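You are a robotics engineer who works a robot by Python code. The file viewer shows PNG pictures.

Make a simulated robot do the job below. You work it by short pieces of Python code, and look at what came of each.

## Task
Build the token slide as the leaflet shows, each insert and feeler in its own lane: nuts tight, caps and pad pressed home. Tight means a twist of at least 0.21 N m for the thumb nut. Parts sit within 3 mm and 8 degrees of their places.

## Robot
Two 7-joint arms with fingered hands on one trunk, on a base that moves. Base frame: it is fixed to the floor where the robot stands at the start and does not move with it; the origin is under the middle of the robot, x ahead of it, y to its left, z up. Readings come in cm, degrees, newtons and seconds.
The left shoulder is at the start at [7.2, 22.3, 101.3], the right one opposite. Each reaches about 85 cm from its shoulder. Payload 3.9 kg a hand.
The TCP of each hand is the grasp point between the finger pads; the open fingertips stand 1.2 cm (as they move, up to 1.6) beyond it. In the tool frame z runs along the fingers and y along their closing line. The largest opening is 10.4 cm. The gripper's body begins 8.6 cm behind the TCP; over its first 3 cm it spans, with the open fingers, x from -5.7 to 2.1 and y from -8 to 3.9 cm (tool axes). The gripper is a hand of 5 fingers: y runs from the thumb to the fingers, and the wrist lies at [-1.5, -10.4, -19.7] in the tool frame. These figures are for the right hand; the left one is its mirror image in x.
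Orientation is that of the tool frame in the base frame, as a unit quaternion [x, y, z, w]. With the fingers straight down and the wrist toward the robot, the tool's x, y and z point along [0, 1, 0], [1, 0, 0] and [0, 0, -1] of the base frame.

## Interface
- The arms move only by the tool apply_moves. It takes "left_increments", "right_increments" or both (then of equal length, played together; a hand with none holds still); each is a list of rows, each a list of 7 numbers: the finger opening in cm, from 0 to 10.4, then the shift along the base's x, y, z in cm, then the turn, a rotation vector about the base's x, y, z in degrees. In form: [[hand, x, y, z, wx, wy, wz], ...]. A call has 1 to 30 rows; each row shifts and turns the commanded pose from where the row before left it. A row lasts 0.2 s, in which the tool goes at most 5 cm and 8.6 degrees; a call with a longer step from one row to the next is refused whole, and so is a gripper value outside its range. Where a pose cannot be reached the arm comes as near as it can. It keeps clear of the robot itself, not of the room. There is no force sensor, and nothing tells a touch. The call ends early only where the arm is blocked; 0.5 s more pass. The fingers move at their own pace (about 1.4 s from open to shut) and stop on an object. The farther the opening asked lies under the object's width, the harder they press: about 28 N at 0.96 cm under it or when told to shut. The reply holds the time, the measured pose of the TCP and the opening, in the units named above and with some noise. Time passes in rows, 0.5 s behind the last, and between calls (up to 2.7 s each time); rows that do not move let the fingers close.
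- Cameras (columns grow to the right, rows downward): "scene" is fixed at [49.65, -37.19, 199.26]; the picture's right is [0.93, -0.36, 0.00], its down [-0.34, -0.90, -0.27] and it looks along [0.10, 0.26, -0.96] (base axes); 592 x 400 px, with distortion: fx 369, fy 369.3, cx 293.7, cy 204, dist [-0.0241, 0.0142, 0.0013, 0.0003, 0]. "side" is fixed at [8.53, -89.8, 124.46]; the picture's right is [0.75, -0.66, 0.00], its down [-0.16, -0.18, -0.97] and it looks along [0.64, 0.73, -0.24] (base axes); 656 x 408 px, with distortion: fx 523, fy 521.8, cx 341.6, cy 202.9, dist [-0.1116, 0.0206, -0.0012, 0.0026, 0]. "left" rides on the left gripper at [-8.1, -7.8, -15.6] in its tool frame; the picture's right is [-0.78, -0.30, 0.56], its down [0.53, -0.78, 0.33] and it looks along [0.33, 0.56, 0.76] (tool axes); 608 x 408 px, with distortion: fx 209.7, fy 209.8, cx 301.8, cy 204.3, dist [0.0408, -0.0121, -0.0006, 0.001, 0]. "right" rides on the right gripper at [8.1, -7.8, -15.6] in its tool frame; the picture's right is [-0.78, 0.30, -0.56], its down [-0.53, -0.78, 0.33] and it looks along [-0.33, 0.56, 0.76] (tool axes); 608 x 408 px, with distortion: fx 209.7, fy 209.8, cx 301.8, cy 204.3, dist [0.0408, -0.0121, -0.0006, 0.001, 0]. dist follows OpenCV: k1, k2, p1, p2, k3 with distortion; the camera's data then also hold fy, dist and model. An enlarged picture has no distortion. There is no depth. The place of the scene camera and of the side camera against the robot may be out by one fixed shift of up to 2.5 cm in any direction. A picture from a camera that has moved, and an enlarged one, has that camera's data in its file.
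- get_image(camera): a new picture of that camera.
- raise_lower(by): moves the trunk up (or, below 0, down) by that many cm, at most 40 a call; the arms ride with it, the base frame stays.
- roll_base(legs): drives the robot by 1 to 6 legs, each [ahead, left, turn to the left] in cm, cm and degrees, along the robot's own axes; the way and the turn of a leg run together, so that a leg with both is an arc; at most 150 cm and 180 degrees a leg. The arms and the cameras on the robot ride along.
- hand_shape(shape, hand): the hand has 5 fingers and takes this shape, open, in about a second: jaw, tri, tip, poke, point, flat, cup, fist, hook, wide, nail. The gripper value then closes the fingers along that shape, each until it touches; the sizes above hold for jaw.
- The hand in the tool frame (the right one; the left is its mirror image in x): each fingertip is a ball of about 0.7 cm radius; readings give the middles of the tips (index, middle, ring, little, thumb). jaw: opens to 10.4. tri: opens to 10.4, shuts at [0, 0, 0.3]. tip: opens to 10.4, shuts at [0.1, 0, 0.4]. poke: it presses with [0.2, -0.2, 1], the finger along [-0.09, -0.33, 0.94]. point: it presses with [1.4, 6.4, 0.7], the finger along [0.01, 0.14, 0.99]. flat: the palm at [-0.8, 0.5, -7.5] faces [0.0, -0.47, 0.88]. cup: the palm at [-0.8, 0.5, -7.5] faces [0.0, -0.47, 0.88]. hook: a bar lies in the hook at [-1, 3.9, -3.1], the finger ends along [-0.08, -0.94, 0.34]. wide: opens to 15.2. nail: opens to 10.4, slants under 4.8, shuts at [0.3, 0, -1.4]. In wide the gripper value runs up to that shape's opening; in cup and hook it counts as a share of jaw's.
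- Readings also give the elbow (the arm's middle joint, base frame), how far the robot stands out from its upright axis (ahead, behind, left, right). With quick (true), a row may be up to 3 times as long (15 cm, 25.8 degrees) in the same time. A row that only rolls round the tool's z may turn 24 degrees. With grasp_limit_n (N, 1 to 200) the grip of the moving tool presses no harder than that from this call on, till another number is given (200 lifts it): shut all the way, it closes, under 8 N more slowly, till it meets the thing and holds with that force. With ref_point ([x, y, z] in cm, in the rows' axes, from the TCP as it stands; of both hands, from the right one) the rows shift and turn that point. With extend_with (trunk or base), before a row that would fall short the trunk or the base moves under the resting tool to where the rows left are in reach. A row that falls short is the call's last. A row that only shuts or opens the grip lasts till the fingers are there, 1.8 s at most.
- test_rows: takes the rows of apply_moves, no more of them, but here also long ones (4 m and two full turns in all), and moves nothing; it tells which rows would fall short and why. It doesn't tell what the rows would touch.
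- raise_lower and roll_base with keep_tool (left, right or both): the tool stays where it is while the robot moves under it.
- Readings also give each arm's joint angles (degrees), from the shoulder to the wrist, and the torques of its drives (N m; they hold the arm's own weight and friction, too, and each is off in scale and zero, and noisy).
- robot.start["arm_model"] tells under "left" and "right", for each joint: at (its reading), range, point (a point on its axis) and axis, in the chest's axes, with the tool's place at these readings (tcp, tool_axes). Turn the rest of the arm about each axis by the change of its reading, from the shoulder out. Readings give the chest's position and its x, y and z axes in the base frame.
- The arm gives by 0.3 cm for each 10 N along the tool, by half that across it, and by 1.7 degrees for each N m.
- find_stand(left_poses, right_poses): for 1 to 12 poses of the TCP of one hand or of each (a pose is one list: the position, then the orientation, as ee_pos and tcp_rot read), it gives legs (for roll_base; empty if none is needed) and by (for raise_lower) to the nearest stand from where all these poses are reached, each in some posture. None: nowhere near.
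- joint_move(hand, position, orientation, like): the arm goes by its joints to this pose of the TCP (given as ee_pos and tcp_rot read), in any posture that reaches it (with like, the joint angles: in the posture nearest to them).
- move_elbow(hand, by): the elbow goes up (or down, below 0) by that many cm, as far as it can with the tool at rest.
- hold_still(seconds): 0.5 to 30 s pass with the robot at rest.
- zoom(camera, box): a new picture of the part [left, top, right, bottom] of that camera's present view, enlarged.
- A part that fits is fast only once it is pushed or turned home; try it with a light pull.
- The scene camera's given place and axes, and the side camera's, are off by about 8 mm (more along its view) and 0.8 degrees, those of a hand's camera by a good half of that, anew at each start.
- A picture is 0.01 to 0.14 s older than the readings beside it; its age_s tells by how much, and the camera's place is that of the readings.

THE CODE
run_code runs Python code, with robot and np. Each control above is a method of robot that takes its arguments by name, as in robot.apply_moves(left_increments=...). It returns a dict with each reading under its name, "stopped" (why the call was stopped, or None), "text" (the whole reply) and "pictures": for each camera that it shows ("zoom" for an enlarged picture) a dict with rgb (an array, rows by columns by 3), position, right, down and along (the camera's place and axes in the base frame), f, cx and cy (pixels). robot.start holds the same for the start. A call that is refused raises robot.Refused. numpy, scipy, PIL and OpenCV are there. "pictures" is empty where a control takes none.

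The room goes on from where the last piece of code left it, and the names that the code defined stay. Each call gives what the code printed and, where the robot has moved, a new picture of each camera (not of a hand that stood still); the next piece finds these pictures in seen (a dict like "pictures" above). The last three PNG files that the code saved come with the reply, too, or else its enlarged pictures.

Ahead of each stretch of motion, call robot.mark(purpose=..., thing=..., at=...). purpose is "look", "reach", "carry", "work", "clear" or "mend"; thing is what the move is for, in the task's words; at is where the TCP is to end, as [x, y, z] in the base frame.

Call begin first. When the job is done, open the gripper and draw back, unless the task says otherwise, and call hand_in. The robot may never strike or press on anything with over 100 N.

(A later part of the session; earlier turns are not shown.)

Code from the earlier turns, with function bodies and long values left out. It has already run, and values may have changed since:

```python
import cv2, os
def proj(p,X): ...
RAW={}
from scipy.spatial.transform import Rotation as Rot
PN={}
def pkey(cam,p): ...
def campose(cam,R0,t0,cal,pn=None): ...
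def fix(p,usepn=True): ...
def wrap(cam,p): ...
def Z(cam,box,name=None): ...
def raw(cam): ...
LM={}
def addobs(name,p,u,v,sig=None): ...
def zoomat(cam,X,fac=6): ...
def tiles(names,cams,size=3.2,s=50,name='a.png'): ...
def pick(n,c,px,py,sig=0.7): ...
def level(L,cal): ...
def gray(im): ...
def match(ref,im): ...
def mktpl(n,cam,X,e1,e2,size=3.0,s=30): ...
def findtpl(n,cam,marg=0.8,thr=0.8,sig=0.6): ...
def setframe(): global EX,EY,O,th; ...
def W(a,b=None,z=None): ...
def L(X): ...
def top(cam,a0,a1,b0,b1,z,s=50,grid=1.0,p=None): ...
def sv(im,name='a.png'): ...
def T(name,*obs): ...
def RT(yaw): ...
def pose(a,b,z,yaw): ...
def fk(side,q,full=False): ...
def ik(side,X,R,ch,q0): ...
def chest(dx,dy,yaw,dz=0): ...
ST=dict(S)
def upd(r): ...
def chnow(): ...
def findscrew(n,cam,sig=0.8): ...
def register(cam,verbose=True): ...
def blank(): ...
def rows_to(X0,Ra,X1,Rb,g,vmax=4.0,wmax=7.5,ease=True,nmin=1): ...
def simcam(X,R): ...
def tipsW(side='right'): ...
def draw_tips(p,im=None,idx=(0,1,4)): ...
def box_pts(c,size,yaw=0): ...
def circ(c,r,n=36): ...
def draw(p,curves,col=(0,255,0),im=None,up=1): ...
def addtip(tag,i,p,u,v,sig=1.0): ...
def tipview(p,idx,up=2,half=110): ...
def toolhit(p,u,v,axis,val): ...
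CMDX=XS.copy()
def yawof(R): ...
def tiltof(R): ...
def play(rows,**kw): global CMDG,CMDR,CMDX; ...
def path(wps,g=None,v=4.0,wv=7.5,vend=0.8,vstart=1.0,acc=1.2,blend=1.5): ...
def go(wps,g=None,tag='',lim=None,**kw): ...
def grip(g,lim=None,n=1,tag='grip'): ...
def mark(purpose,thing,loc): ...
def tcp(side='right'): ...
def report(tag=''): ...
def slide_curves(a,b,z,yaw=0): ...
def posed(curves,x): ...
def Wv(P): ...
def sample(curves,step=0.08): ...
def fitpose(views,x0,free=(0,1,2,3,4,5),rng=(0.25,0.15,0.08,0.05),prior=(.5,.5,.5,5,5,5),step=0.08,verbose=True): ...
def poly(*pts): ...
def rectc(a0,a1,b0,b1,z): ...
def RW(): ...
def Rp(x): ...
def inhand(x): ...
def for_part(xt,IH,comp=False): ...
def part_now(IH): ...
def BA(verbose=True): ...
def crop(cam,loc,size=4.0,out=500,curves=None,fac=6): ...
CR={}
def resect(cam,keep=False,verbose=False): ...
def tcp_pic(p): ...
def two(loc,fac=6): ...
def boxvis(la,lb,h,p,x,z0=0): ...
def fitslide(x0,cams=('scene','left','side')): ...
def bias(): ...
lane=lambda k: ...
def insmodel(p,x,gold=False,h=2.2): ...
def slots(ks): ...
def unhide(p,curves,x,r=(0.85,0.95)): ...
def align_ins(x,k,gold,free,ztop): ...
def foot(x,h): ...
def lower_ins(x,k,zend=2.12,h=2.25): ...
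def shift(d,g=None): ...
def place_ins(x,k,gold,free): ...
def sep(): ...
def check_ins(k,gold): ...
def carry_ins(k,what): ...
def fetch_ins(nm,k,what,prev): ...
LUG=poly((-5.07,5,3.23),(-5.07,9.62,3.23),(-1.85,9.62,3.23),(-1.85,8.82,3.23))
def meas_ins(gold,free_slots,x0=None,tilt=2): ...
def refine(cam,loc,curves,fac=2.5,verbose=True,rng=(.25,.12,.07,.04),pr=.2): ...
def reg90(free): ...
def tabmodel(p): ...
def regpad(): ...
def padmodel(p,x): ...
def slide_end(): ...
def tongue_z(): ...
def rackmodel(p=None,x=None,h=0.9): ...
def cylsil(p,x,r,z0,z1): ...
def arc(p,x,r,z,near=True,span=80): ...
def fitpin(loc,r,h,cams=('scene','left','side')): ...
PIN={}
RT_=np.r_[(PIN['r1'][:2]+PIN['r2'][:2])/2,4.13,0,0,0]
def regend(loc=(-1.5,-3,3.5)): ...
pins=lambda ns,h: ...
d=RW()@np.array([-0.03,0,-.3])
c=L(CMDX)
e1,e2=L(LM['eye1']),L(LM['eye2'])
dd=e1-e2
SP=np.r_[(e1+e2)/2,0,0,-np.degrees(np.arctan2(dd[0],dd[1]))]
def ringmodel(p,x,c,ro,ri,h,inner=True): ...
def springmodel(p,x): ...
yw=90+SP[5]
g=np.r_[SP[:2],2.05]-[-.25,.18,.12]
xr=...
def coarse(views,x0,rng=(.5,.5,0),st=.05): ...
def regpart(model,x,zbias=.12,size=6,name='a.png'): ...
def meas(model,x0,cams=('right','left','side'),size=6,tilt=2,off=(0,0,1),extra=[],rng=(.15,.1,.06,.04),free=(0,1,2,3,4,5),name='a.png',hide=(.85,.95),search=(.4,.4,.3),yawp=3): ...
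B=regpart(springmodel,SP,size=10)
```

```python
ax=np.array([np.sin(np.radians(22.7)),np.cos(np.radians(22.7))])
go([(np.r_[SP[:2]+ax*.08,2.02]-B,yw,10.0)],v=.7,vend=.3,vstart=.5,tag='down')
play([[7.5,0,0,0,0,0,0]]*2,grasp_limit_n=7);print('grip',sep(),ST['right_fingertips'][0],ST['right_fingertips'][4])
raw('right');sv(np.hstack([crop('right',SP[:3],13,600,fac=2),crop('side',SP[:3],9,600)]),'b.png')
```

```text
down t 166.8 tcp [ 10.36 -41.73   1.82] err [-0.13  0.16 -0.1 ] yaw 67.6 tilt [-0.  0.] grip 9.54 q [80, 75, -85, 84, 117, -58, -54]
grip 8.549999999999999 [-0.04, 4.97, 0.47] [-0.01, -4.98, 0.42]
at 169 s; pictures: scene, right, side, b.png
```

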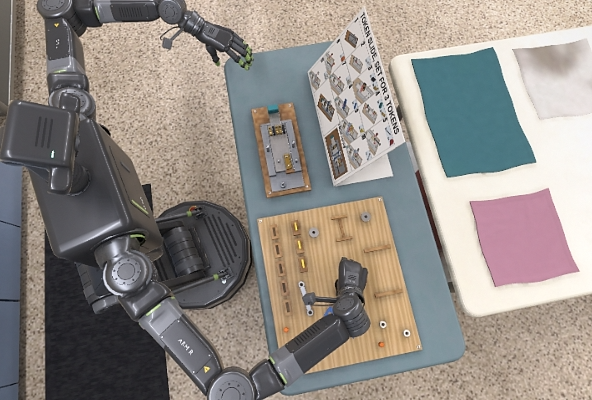

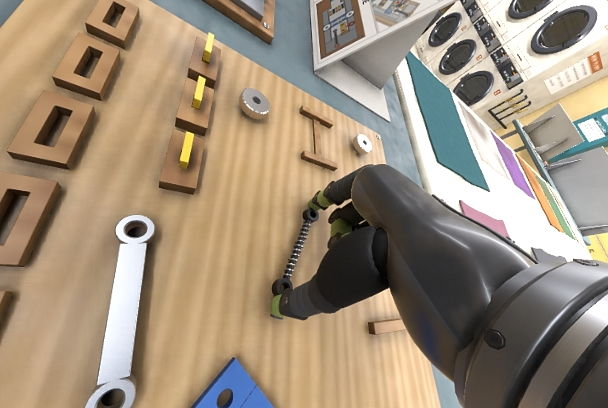

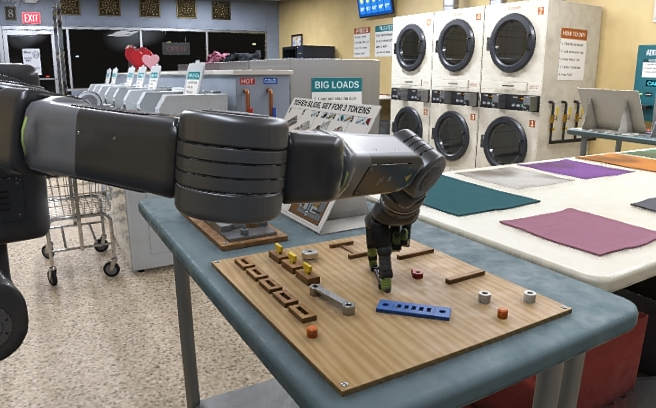

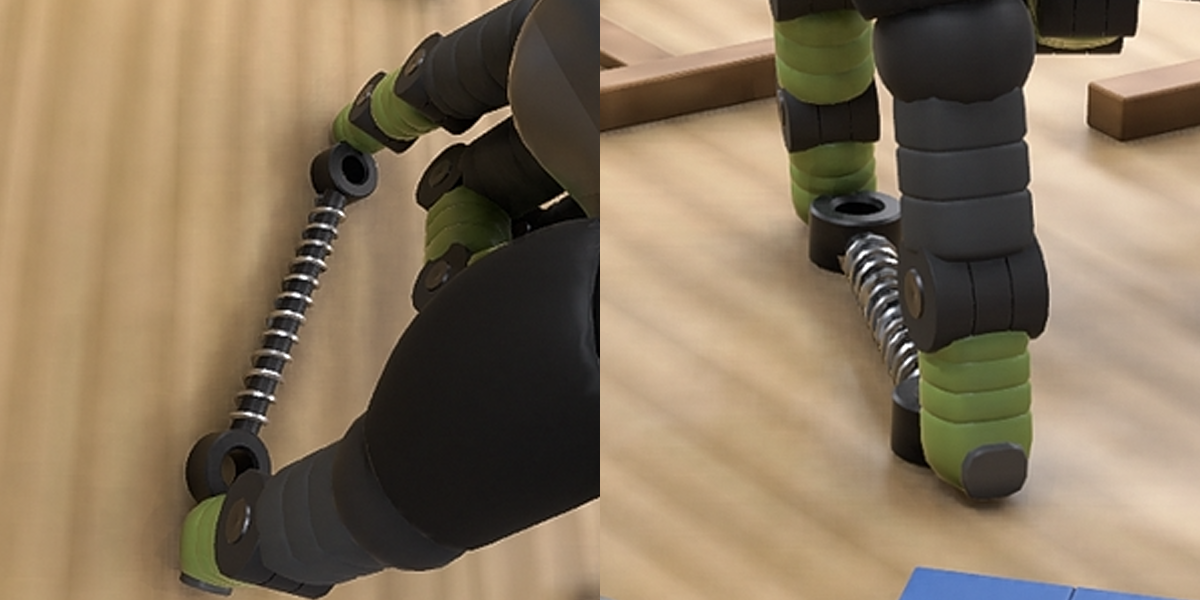

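```python
SPT=np.array([-1.37,-7.975,4.13,0,0,-.15])
h=np.r_[SPT[:2]+[0,.05],6.5]-[-.24,.24,.1];c=L(CMDX)
mark('carry','spring',h-[0,0,2])
go([(c+[0,0,2.5],yw),((c[0]-1.5,c[1]+6,8),yw+4),((h[0],h[1]-4,8.6),90),(np.r_[h[:2],8.3],90),(h,90)],blend=2.0,vend=.5,vstart=.5,tag='hover');print(ST['right_fingertips'])
def regend(loc=(-1.5,-3,3.5)):
    n=resect('right',verbose=True);resect('left');raw('side')
    if (n or 0)<5: refine('right',loc,poly((-5.07,8,3.23),(-5.07,-8.17,3.23),(-2.88,-8.17,3.23))+circ(L(LM['postN']),.31),1.8,pr=.05)
    refine('left',(-1.5,7,3.2),LUG,4,rng=(.12,.07,.04),pr=.02,verbose=False)
regend();t=L(tcp()[0])
xs_=meas(springmodel,np.r_[t+[0,0,-.3],0,0,0],off=(0,0,-.6),size=10.5,tilt=5,extra=pins(['s'],1.4)+pins(['S'],1.75));print(xs_[:3]-SPT[:3])
```

```text
hover t 172.5 tcp [-1.13 -7.84  6.27] err [ 0.    0.32 -0.13] yaw 89.8 tilt [-0.1 -0.2] grip 8.88 q [89, 42, -89, 104, 97, -54, -16]
[[-0.03, 4.98, 0.48], [-0.82, -0.24, -5.93], [-2.55, -0.53, -6.5], [-3.67, -0.53, -6.97], [0.05, -5.03, 0.28]]
resect right 7 ['B1', 'S1', 'S2', 'S4', 'L3', 'L6', 'L9'] pn [-0.11  0.08  0.03] [0.04 0.02 0.03] rms 0.23
fit [-1.02 -7.76  6.    0.39  0.67 -0.17] [('right', 123, 0.76), ('left', 71, 0.85), ('side', 79, 0.46)]
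tcp [-1.25 -7.78  6.3 ] bias [-0.12  0.39 -0.1 ]
[0.354 0.21  1.871]
at 173 s; pictures: scene, right, side, a.png
```

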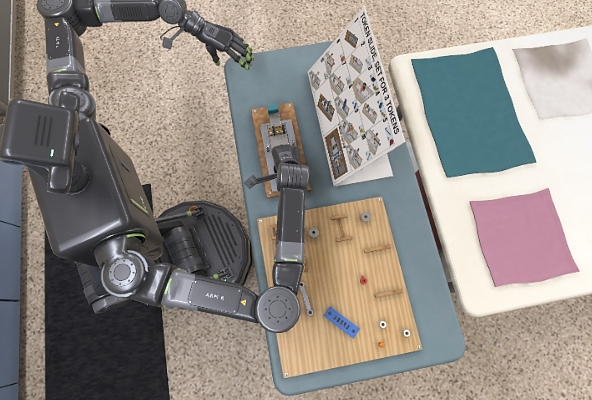

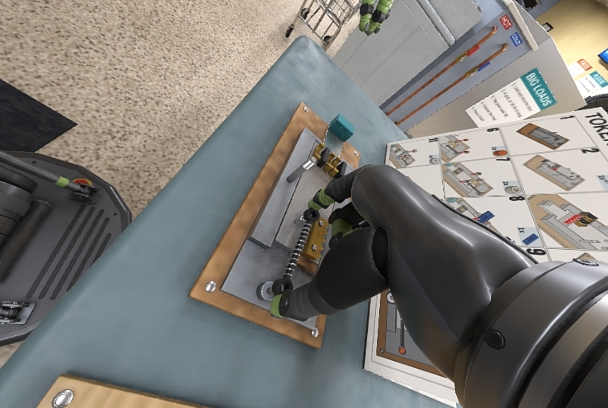

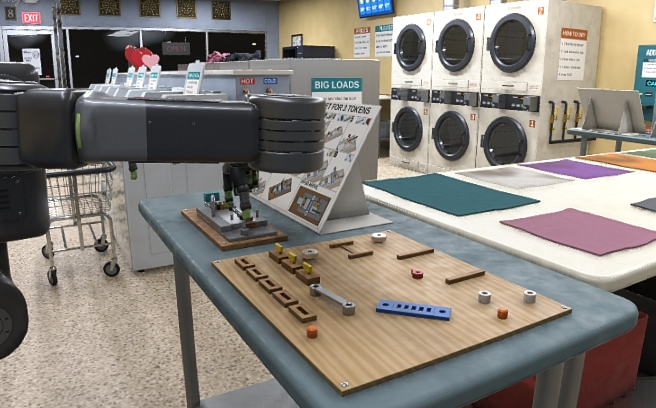

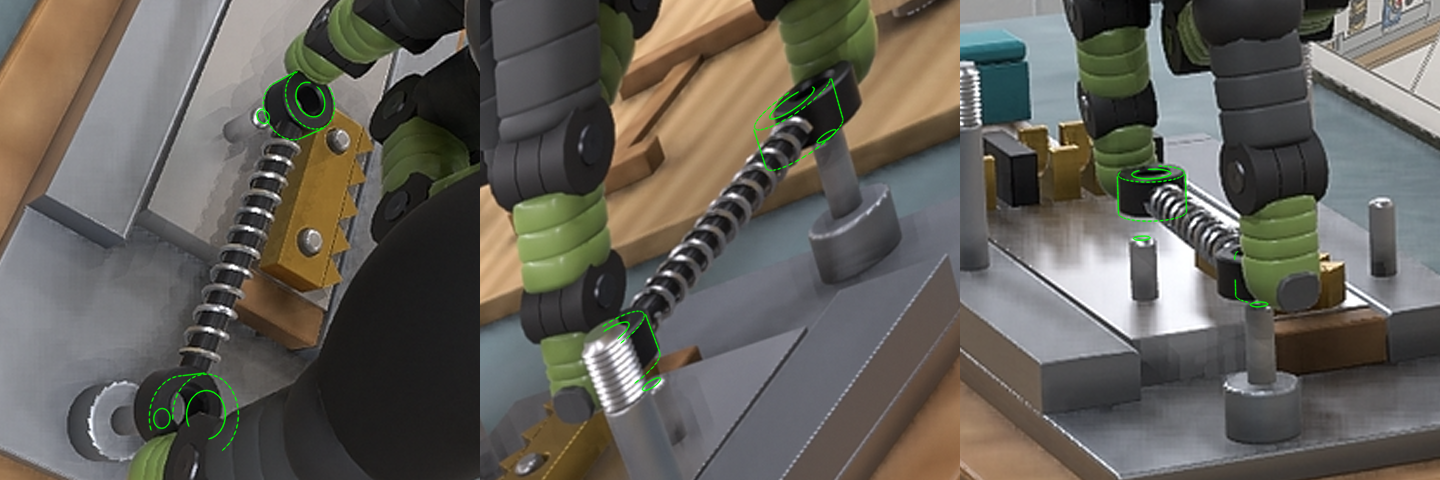

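```python
xs_=meas(springmodel,xs_+[-.2,0,0,0,0,-3],off=(0,0,-.6),size=10.5,tilt=5,extra=pins(['s'],1.4)+pins(['S'],1.75),search=(.15,.15,.15));print(xs_[:3]-SPT[:3])
def eyes(x,d=3.75,h=.9): return posed([np.array([[0,d,-h],[0,-d,-h]])],x)[0]
print(eyes(xs_))
sv(np.vstack([np.hstack([crop(c,e+[0,0,.2],3.5,330,posed(springmodel(RAW[c],xs_),xs_)) for c in ('right','left','side')]) for e in eyes(xs_)]),'b.png')
```

```text
fit [-1.24 -7.81  6.09  0.07  0.03 -3.05] [('right', 197, 0.83), ('left', 106, 0.59), ('side', 143, 0.73)]
tcp [-1.25 -7.78  6.3 ] bias [-0.12  0.39 -0.1 ]
[0.13  0.163 1.962]
[[ -1.041  -4.067   5.197]
 [ -1.44  -11.556   5.188]]
at 173 s; pictures: a.png, b.png
```

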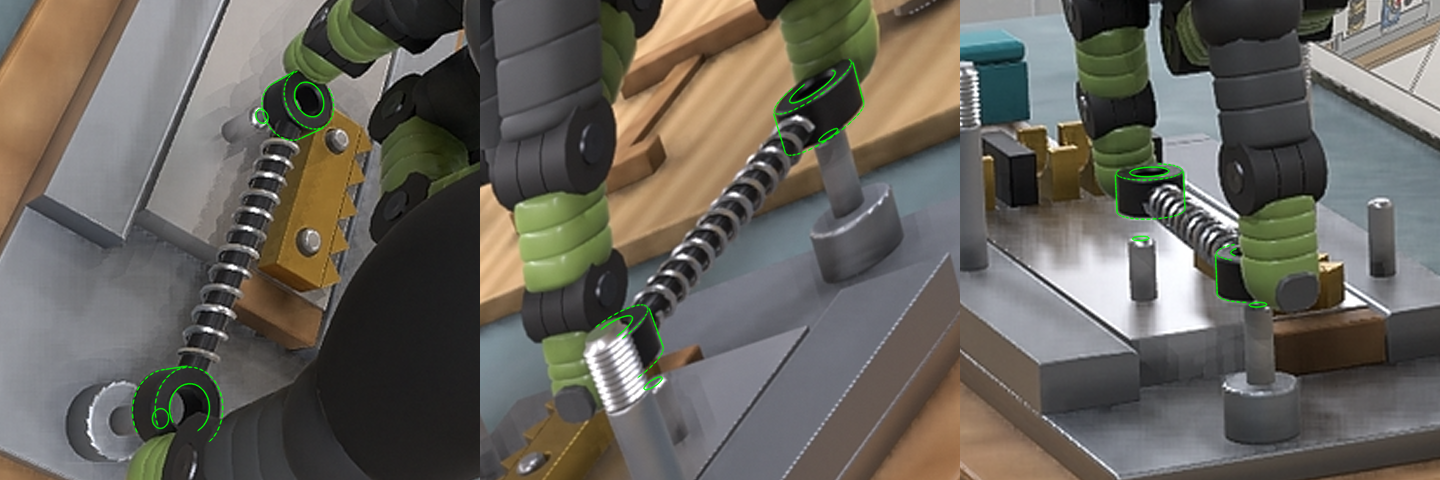

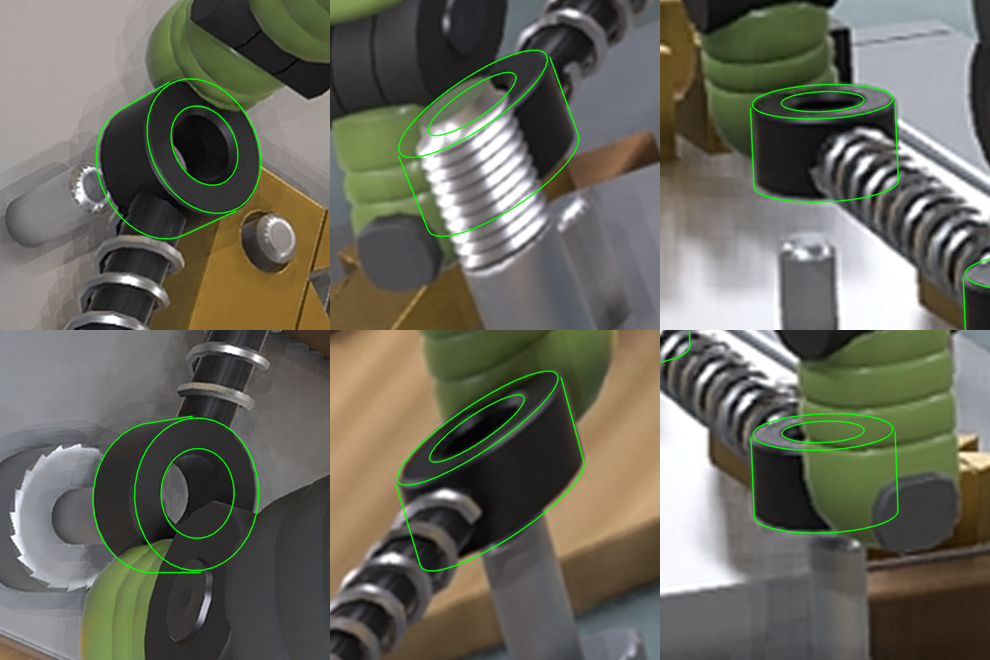

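```python
SPT=np.array([-1.36,-7.975,4.13,0,0,-.15])
IH=inhand(xs_)
go([for_part((SPT[0],SPT[1],5.98,0,0,SPT[5]),IH,comp=True)],v=1.8,vstart=1.8,vend=1.8)
regend();xs_=meas(springmodel,np.r_[SPT[:2],5.98,SPT[3:]],off=(0,0,-.6),size=10.5,tilt=3,search=(.2,.2,.2));print(xs_[:3]-SPT[:3]);print(eyes(xs_))
sv(np.vstack([np.hstack([crop(c,e+[0,0,.2],3.5,330,posed(springmodel(RAW[c],xs_),xs_)) for c in ('right','left','side')]) for e in eyes(xs_)]),'a.png')
```

```text
t 173.1 tcp [-1.24 -8.01  6.24] err [ 0.01  0.32 -0.05] yaw 92.9 tilt [-0.  -0.1] grip 8.87 q [88, 42, -88, 103, 99, -55, -20]
resect right 7 ['B1', 'S1', 'S2', 'S4', 'L3', 'L6', 'L9'] pn [-0.1   0.07 -0.02] [ 0.05 -0.02 -0.37] rms 0.26
fit [-1.32 -8.    6.02 -0.32 -1.33 -0.04] [('right', 179, 0.84), ('left', 111, 0.79), ('side', 159, 0.65)]
tcp [-1.35 -7.96  6.23] bias [-0.1   0.36 -0.06]
[ 0.042 -0.024  1.894]
[[ -1.294  -4.254   5.103]
 [ -1.3   -11.754   5.145]]
at 173 s; pictures: scene, right, side, a.png
```

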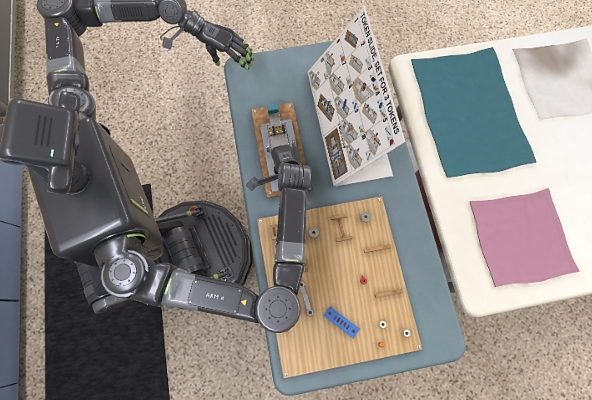

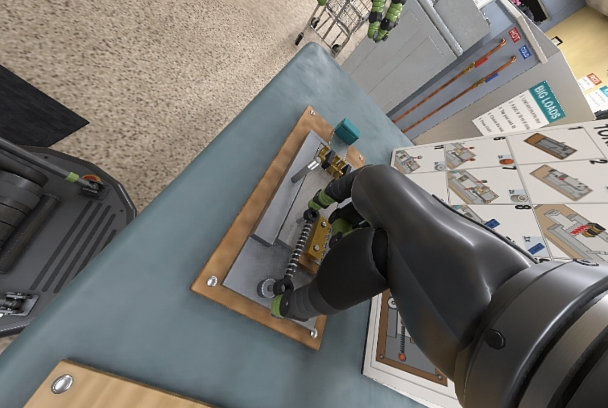

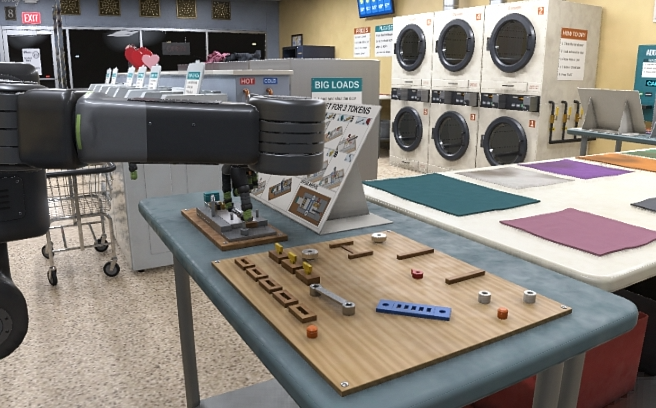

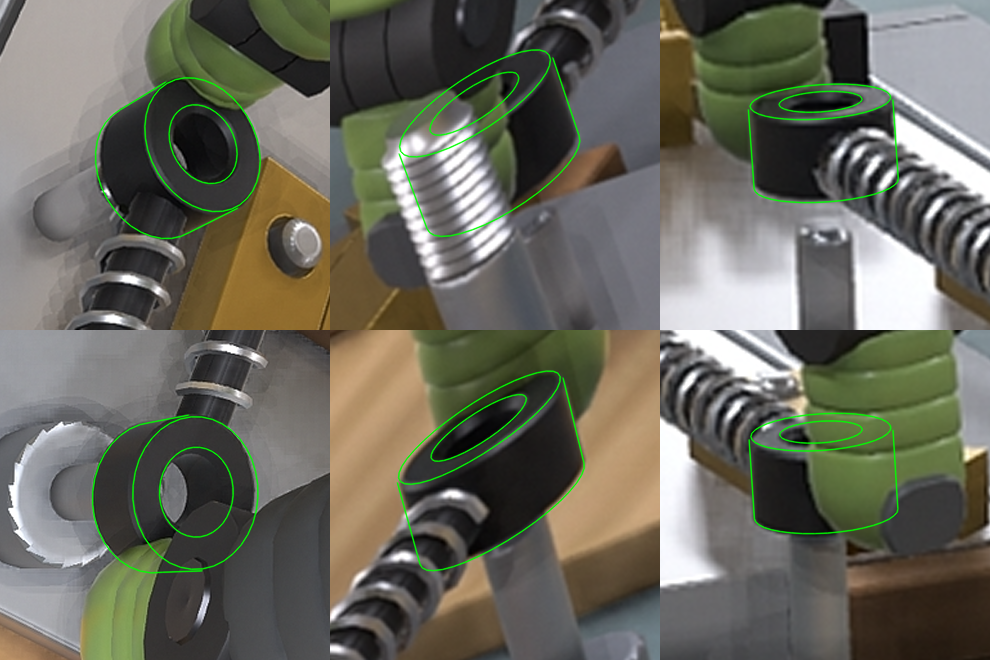

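```python
d=RW()@np.array([-0.03,0.01,-.1])
play([[7.5]+[float(v) for v in d]+[0,0,0]]+[[7.5,0,0,-.2,0,0,0]]*4);report()
regend();xs_=meas(springmodel,np.r_[SPT[:2],5.12,SPT[3:]],off=(0,0,-.6),size=10.5,tilt=3,search=(.15,.15,.3));print(xs_[:3]-SPT[:3]);print(eyes(xs_))
```

```text
t 174.6 tcp [-1.48 -7.89  5.44] err [-0.2   0.43  0.06] yaw 92.9 tilt [-0.  -0.2] grip 8.88 q [88, 42, -88, 103, 99, -54, -21]
resect right 7 ['B1', 'S1', 'S2', 'S4', 'L3', 'L6', 'L9'] pn [-0.06 -0.09 -0.03] [-0.02  0.02 -0.07] rms 0.50
fit [-1.45 -8.01  5.23 -0.06 -3.    0.38] [('right', 193, 0.79), ('left', 102, 0.71), ('side', 166, 0.66)]
tcp [-1.52 -7.99  5.41] bias [-0.24  0.33  0.03]
[-0.095 -0.034  1.097]
[[ -1.433  -4.259   4.324]
 [ -1.383 -11.759   4.332]]
at 175 s; pictures: scene, right, side, a.png
```

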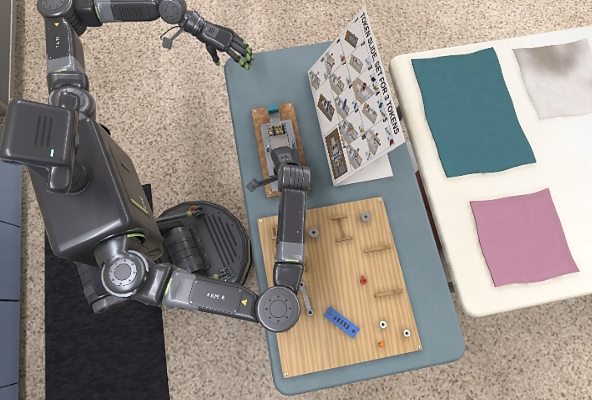

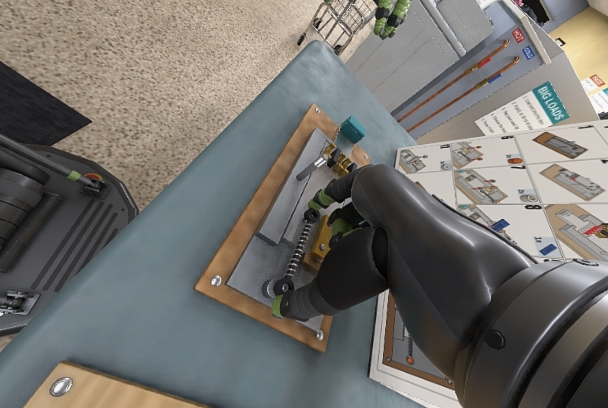

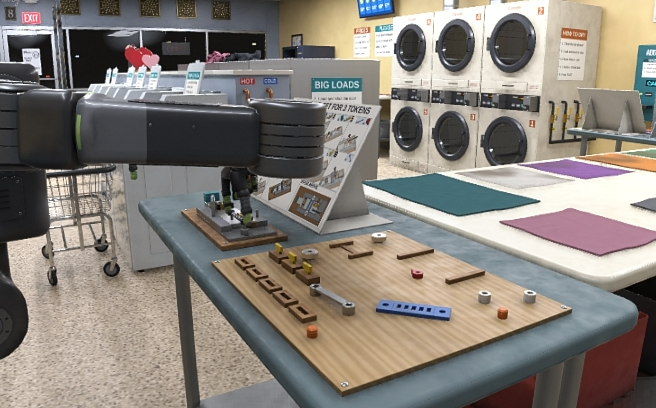

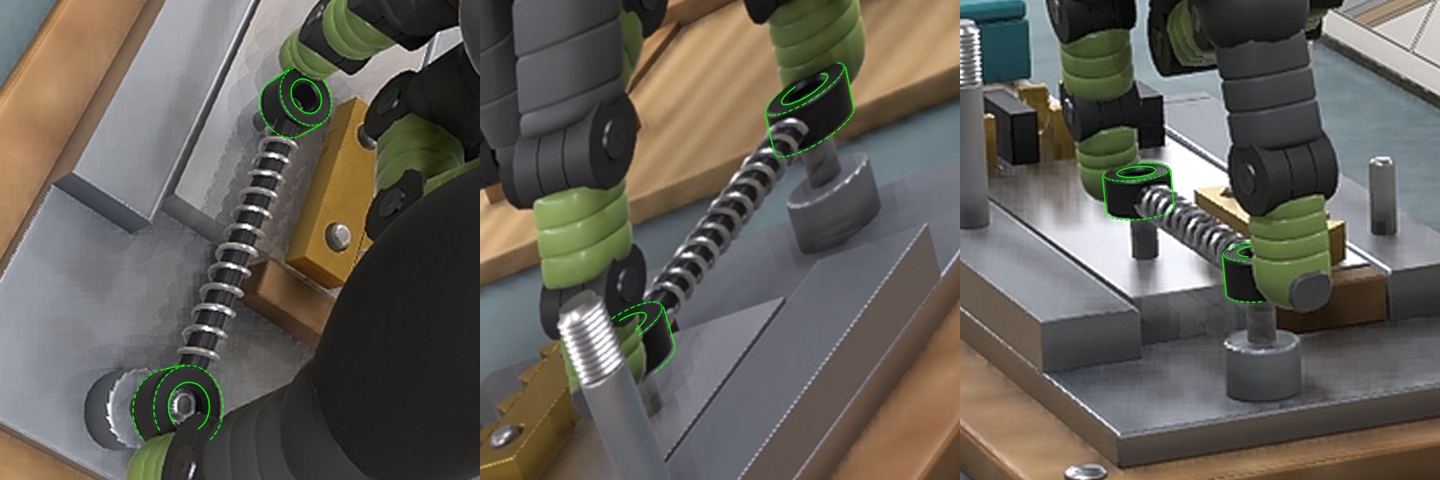

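```python
d=RW()@np.array([0.06,0,-.3])
play([[7.5]+[float(v) for v in d]+[0,0,0],[7.5,0,0,-.35,0,0,0],[7.5,0,0,-.33,0,0,0]]);report('seated')
def pawlmodel(p,x):
    t=np.radians(np.linspace(120,420,31));cs=[np.c_[.88*np.cos(t),.88*np.sin(t),np.zeros(31)]]+poly((.44,.77,0),(0,1.7,0),(-.44,.77,0))+circ((0,0,0),.45)
    if p is not None:
        R=Rot.from_euler('xyz',x[3:],degrees=True).as_matrix();v=R.T@(L(p['position'])-np.array(x[:3]));a0=np.arctan2(v[1],v[0])
        t=a0+np.radians(np.linspace(-90,90,19));t=t[np.abs((np.degrees(t)-90+180)%360-180)>35]
        cs+=[np.array([[.9*np.cos(a),.9*np.sin(a),-.9],[.9*np.cos(a+.17),.9*np.sin(a+.17),-.9]]) for a in t[:-1]]
        for s_ in(-1,1):
            a=a0+s_*np.pi/2
            if abs((np.degrees(a)-90+180)%360-180)>45: cs+=poly((.9*np.cos(a),.9*np.sin(a),-.03),(.9*np.cos(a),.9*np.sin(a),-.9))
            if s_*.9*v[0]+.44*(v[1]-1.7)>0: cs+=poly((0,1.7,0),(0,1.7,-.9),(s_*.44,.77,-.9))
    return cs
raw('scene');raw('side');x0=np.r_[L(LM['pawl']),0,0,0]
PW=fitpose([(p,pawlmodel(p,x0)) for p in two(x0[:3])],x0,free=(0,1,2,5),rng=(.1,.06,.04),step=.03,prior=(.3,.3,.3,3,3,8))
c=L(CMDX);mark('clear','spring',c+[0,0,3])
play([[9.9,0,0,0.04,0,0,0],[9.9,0,0,0,0,0,0],[9.9,0,0,0,0,0,0]])
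yw=PW[5]-19;g=np.r_[PW[:2],2.12]-[-.12,.12,.05]
mark('reach','pawl',g)
go([(np.r_[c[:2],7.8],93,9.9),((1.5,-15,8.5),80,2.9),(np.r_[g[:2],7.0],yw,2.9),(g+[0,0,1.5],yw,2.9)],blend=2.2,vend=.8,tag='over pawl')
B=regpart(pawlmodel,PW,size=4,zbias=.05)
raw('scene');resect('left')
sv(np.hstack([crop(c,SPT[:3],11,450) for c in ('scene','left','side')]),'b.png')
```

```text
seated t 175.6 tcp [-1.41 -8.05  4.41] err [-0.19  0.27 -0.  ] yaw 93.0 tilt [ 0.1 -0.1] grip 8.87 q [87, 42, -89, 103, 98, -53, -21]
fit [ 16.26 -44.13   1.78   0.     0.    -0.09] [('scene', 320, 0.87), ('side', 287, 0.79)]
over pawl t 182.5 tcp [ 16.26 -43.91   3.73] err [-0.12  0.33  0.16] yaw -19.2 tilt [-0.1  0.3] grip 2.72 q [87, 70, -91, 96, 53, -68, 69]
fit [ 16.34 -43.9    1.78   0.     0.    -0.09] [('right', 85, 0.88)]
tcp [ 16.17 -44.14   3.65] bias [-0.2   0.11  0.08] [0.02, 2.17, 0.38] [0.0, -2.27, 0.32]
at 183 s; pictures: scene, right, side, a.png, b.png
```

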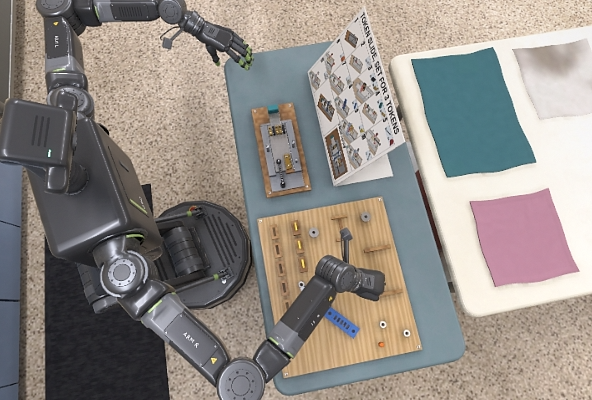

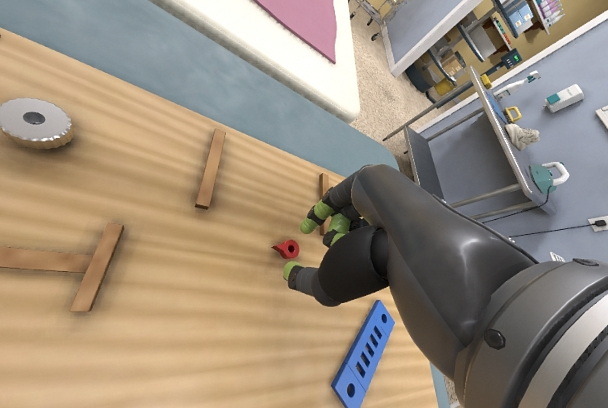

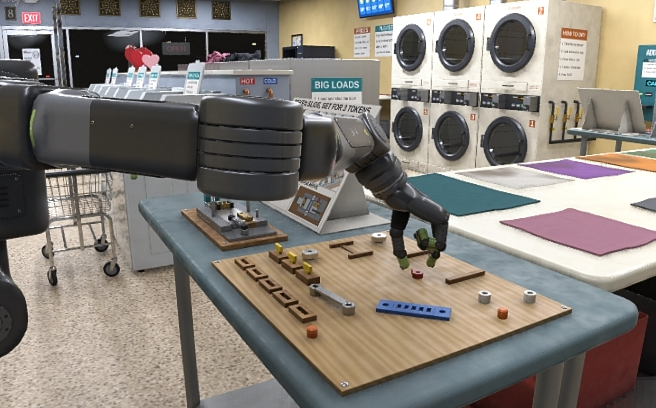

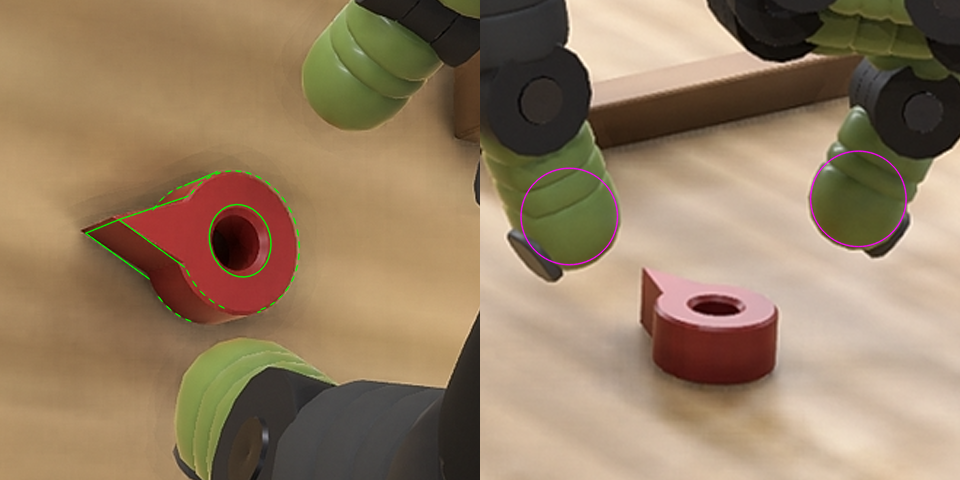

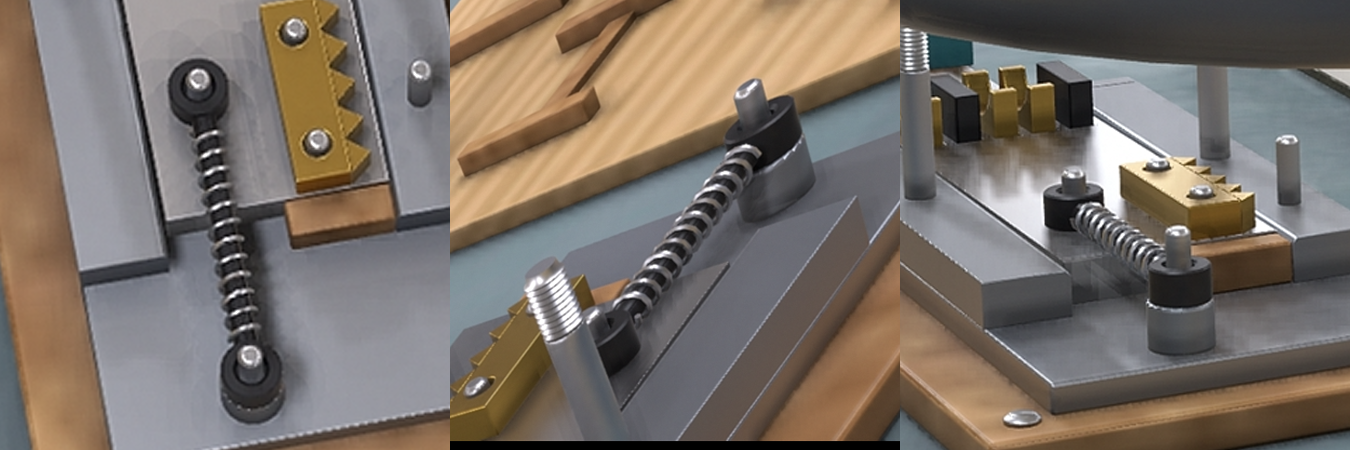

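```python
ydir=np.array([np.cos(np.radians(yw)),np.sin(np.radians(yw))])
go([(np.r_[PW[:2]+ydir*.05,2.14]-B,yw,2.4)],v=.7,vend=.3,vstart=.5,tag='down')
play([[0,0,0,0,0,0,0]]*2,grasp_limit_n=7);print('grip',sep(),ST['right_fingertips'][0],ST['right_fingertips'][4])
raw('right');sv(np.hstack([crop('right',PW[:3],5,500,fac=5),crop('side',PW[:3],5,500)]),'b.png')
```

```text
down t 183.8 tcp [ 16.35 -43.92   2.08] err [-0.15  0.34  0.02] yaw -19.1 tilt [-0.2  0.3] grip 2.31 q [85, 70, -92, 95, 52, -66, 70]
grip 1.4499999999999997 [0.16, 1.42, 0.41] [-0.06, -1.43, 0.32]
at 185 s; pictures: scene, right, side, b.png
```

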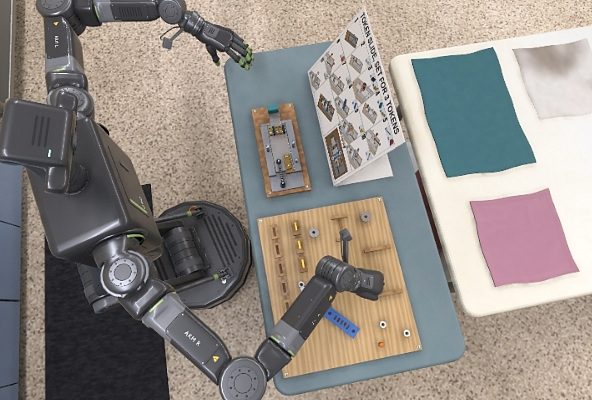

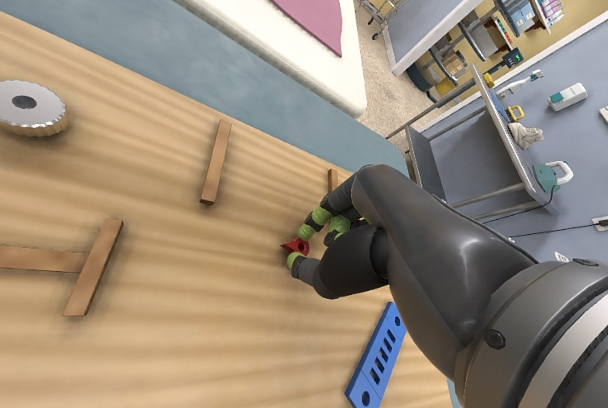

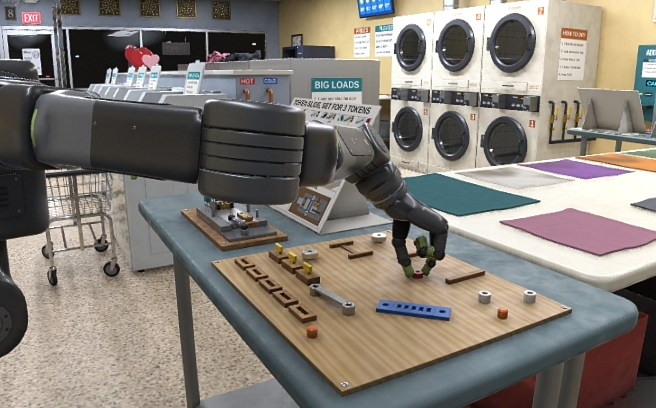

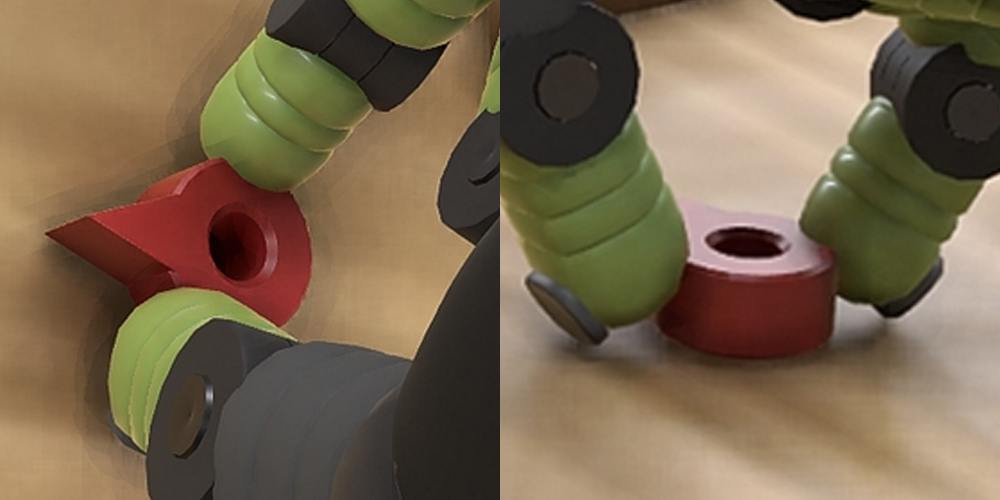

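```python
PWT=np.array([4.03,-5.18,4.13,0,0,90])
h=np.r_[PWT[:2],6.5]-[-.2,.28,.05];c=L(CMDX)
mark('carry','pawl',h-[0,0,2])
go([(c+[0,0,2.2],yw),((c[0]-1.5,c[1]+5,7.5),yw+10),((h[0],h[1]-3.5,8.3),71),(np.r_[h[:2],8.0],71),(h,71)],blend=2.0,vend=.5,vstart=.5,tag='hover');print(ST['right_fingertips'])
regend();t=L(tcp()[0])
xw=meas(pawlmodel,np.r_[t+[0,0,-.35],0,0,90],off=(-.3,0,-.8),size=4.5,tilt=5,yawp=10,extra=pins(['P'],1.75),hide=(.75,.85));print(xw[:3]-PWT[:3],foot(xw,.9))
```

```text
hover t 189.1 tcp [ 4.15 -5.03  6.38] err [-0.08  0.43 -0.07] yaw 71.1 tilt [-0.1  0.2] grip 1.35 q [91, 36, -90, 97, 85, -52, 6]
[[0.03, 1.4, 0.36], [-0.79, -0.2, -5.9], [-2.45, -0.4, -6.64], [-3.69, -0.48, -7.08], [0.06, -1.36, 0.27]]
resect right 9 ['S1', 'S2', 'S4', 'L0', 'L3', 'L4', 'L6', 'L7', 'L9'] pn [-0.14  0.04  0.06] [ 0.1   0.05 -0.  ] rms 0.54
fit [ 4.05 -5.05  6.12  0.07 -0.79 88.53] [('right', 108, 0.9), ('left', 98, 0.99), ('side', 73, 0.89)]
tcp [ 4.   -5.02  6.44] bias [-0.23  0.44 -0.01]
[0.021 0.132 1.988] [ 4.051 -5.035  5.218]
at 189 s; pictures: scene, right, side, a.png
```

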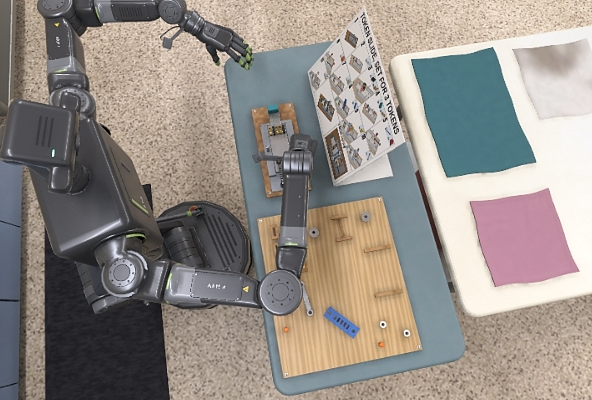

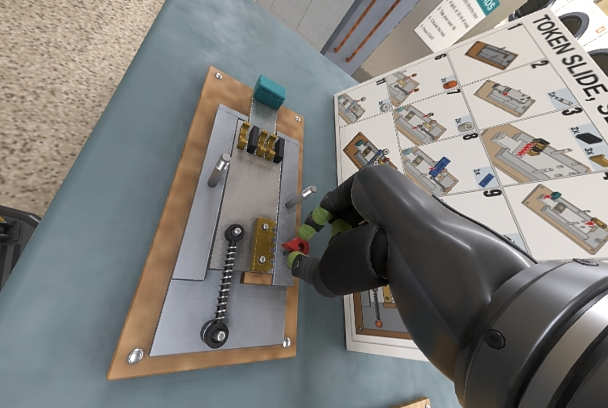

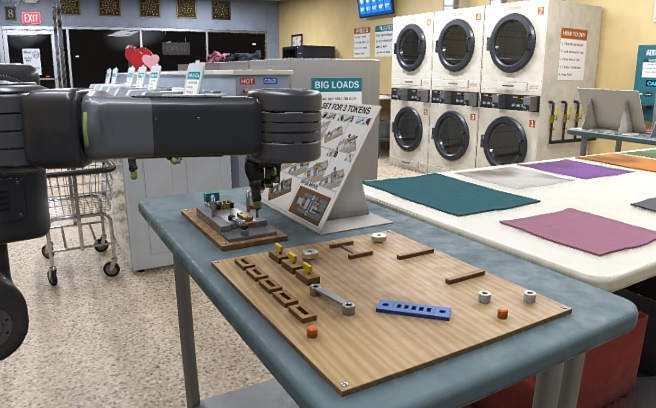

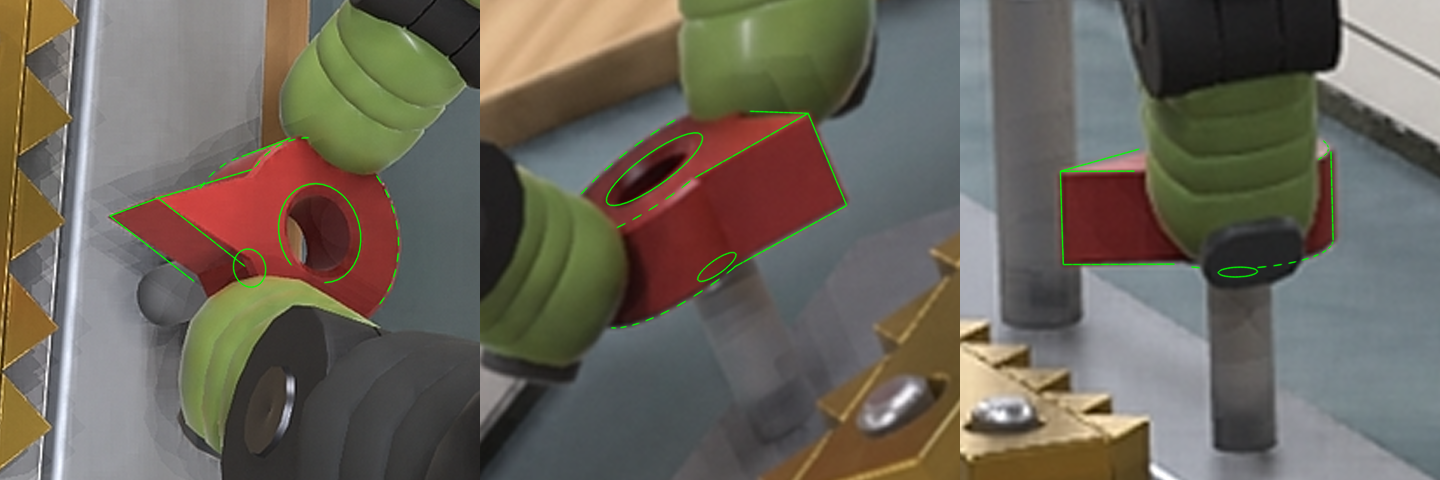

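```python
d=RW()@np.array([-0.01,-0.14,-.05])
play([[0]+[float(v) for v in d]+[0,0,2.0],[0,0,0,-.12,0,0,0]]+[[0,0,0,-.2,0,0,0]]*3);report()
regend();xw=meas(pawlmodel,np.r_[PWT[:2],5.35,0,0,90],off=(-.3,0,-.8),size=4.5,tilt=5,yawp=10,hide=(.75,.85),search=(.2,.2,.3));print(xw[:3]-PWT[:3],foot(xw,.9))
sv(crop('side',(4.5,-2,6.5),9,500),'b.png')
```

```text
t 190.7 tcp [ 3.93 -5.13  5.69] err [-0.29  0.47  0.01] yaw 72.9 tilt [-0.1 -0.2] grip 1.37 q [90, 36, -90, 96, 86, -51, 3]
resect right 9 ['S1', 'S2', 'S4', 'L0', 'L3', 'L4', 'L6', 'L7', 'L9'] pn [-0.01 -0.02 -0.  ] [-0.01 -0.   -0.03] rms 0.55
fit [ 3.99 -5.18  5.37  0.06 -1.23 90.02] [('right', 111, 0.89), ('left', 94, 0.77), ('side', 79, 0.92)]
tcp [ 3.93 -5.15  5.68] bias [-0.29  0.45  0.  ]
[-0.041 -0.003  1.241] [ 3.988 -5.164  4.471]
at 191 s; pictures: scene, right, side, a.png, b.png
```

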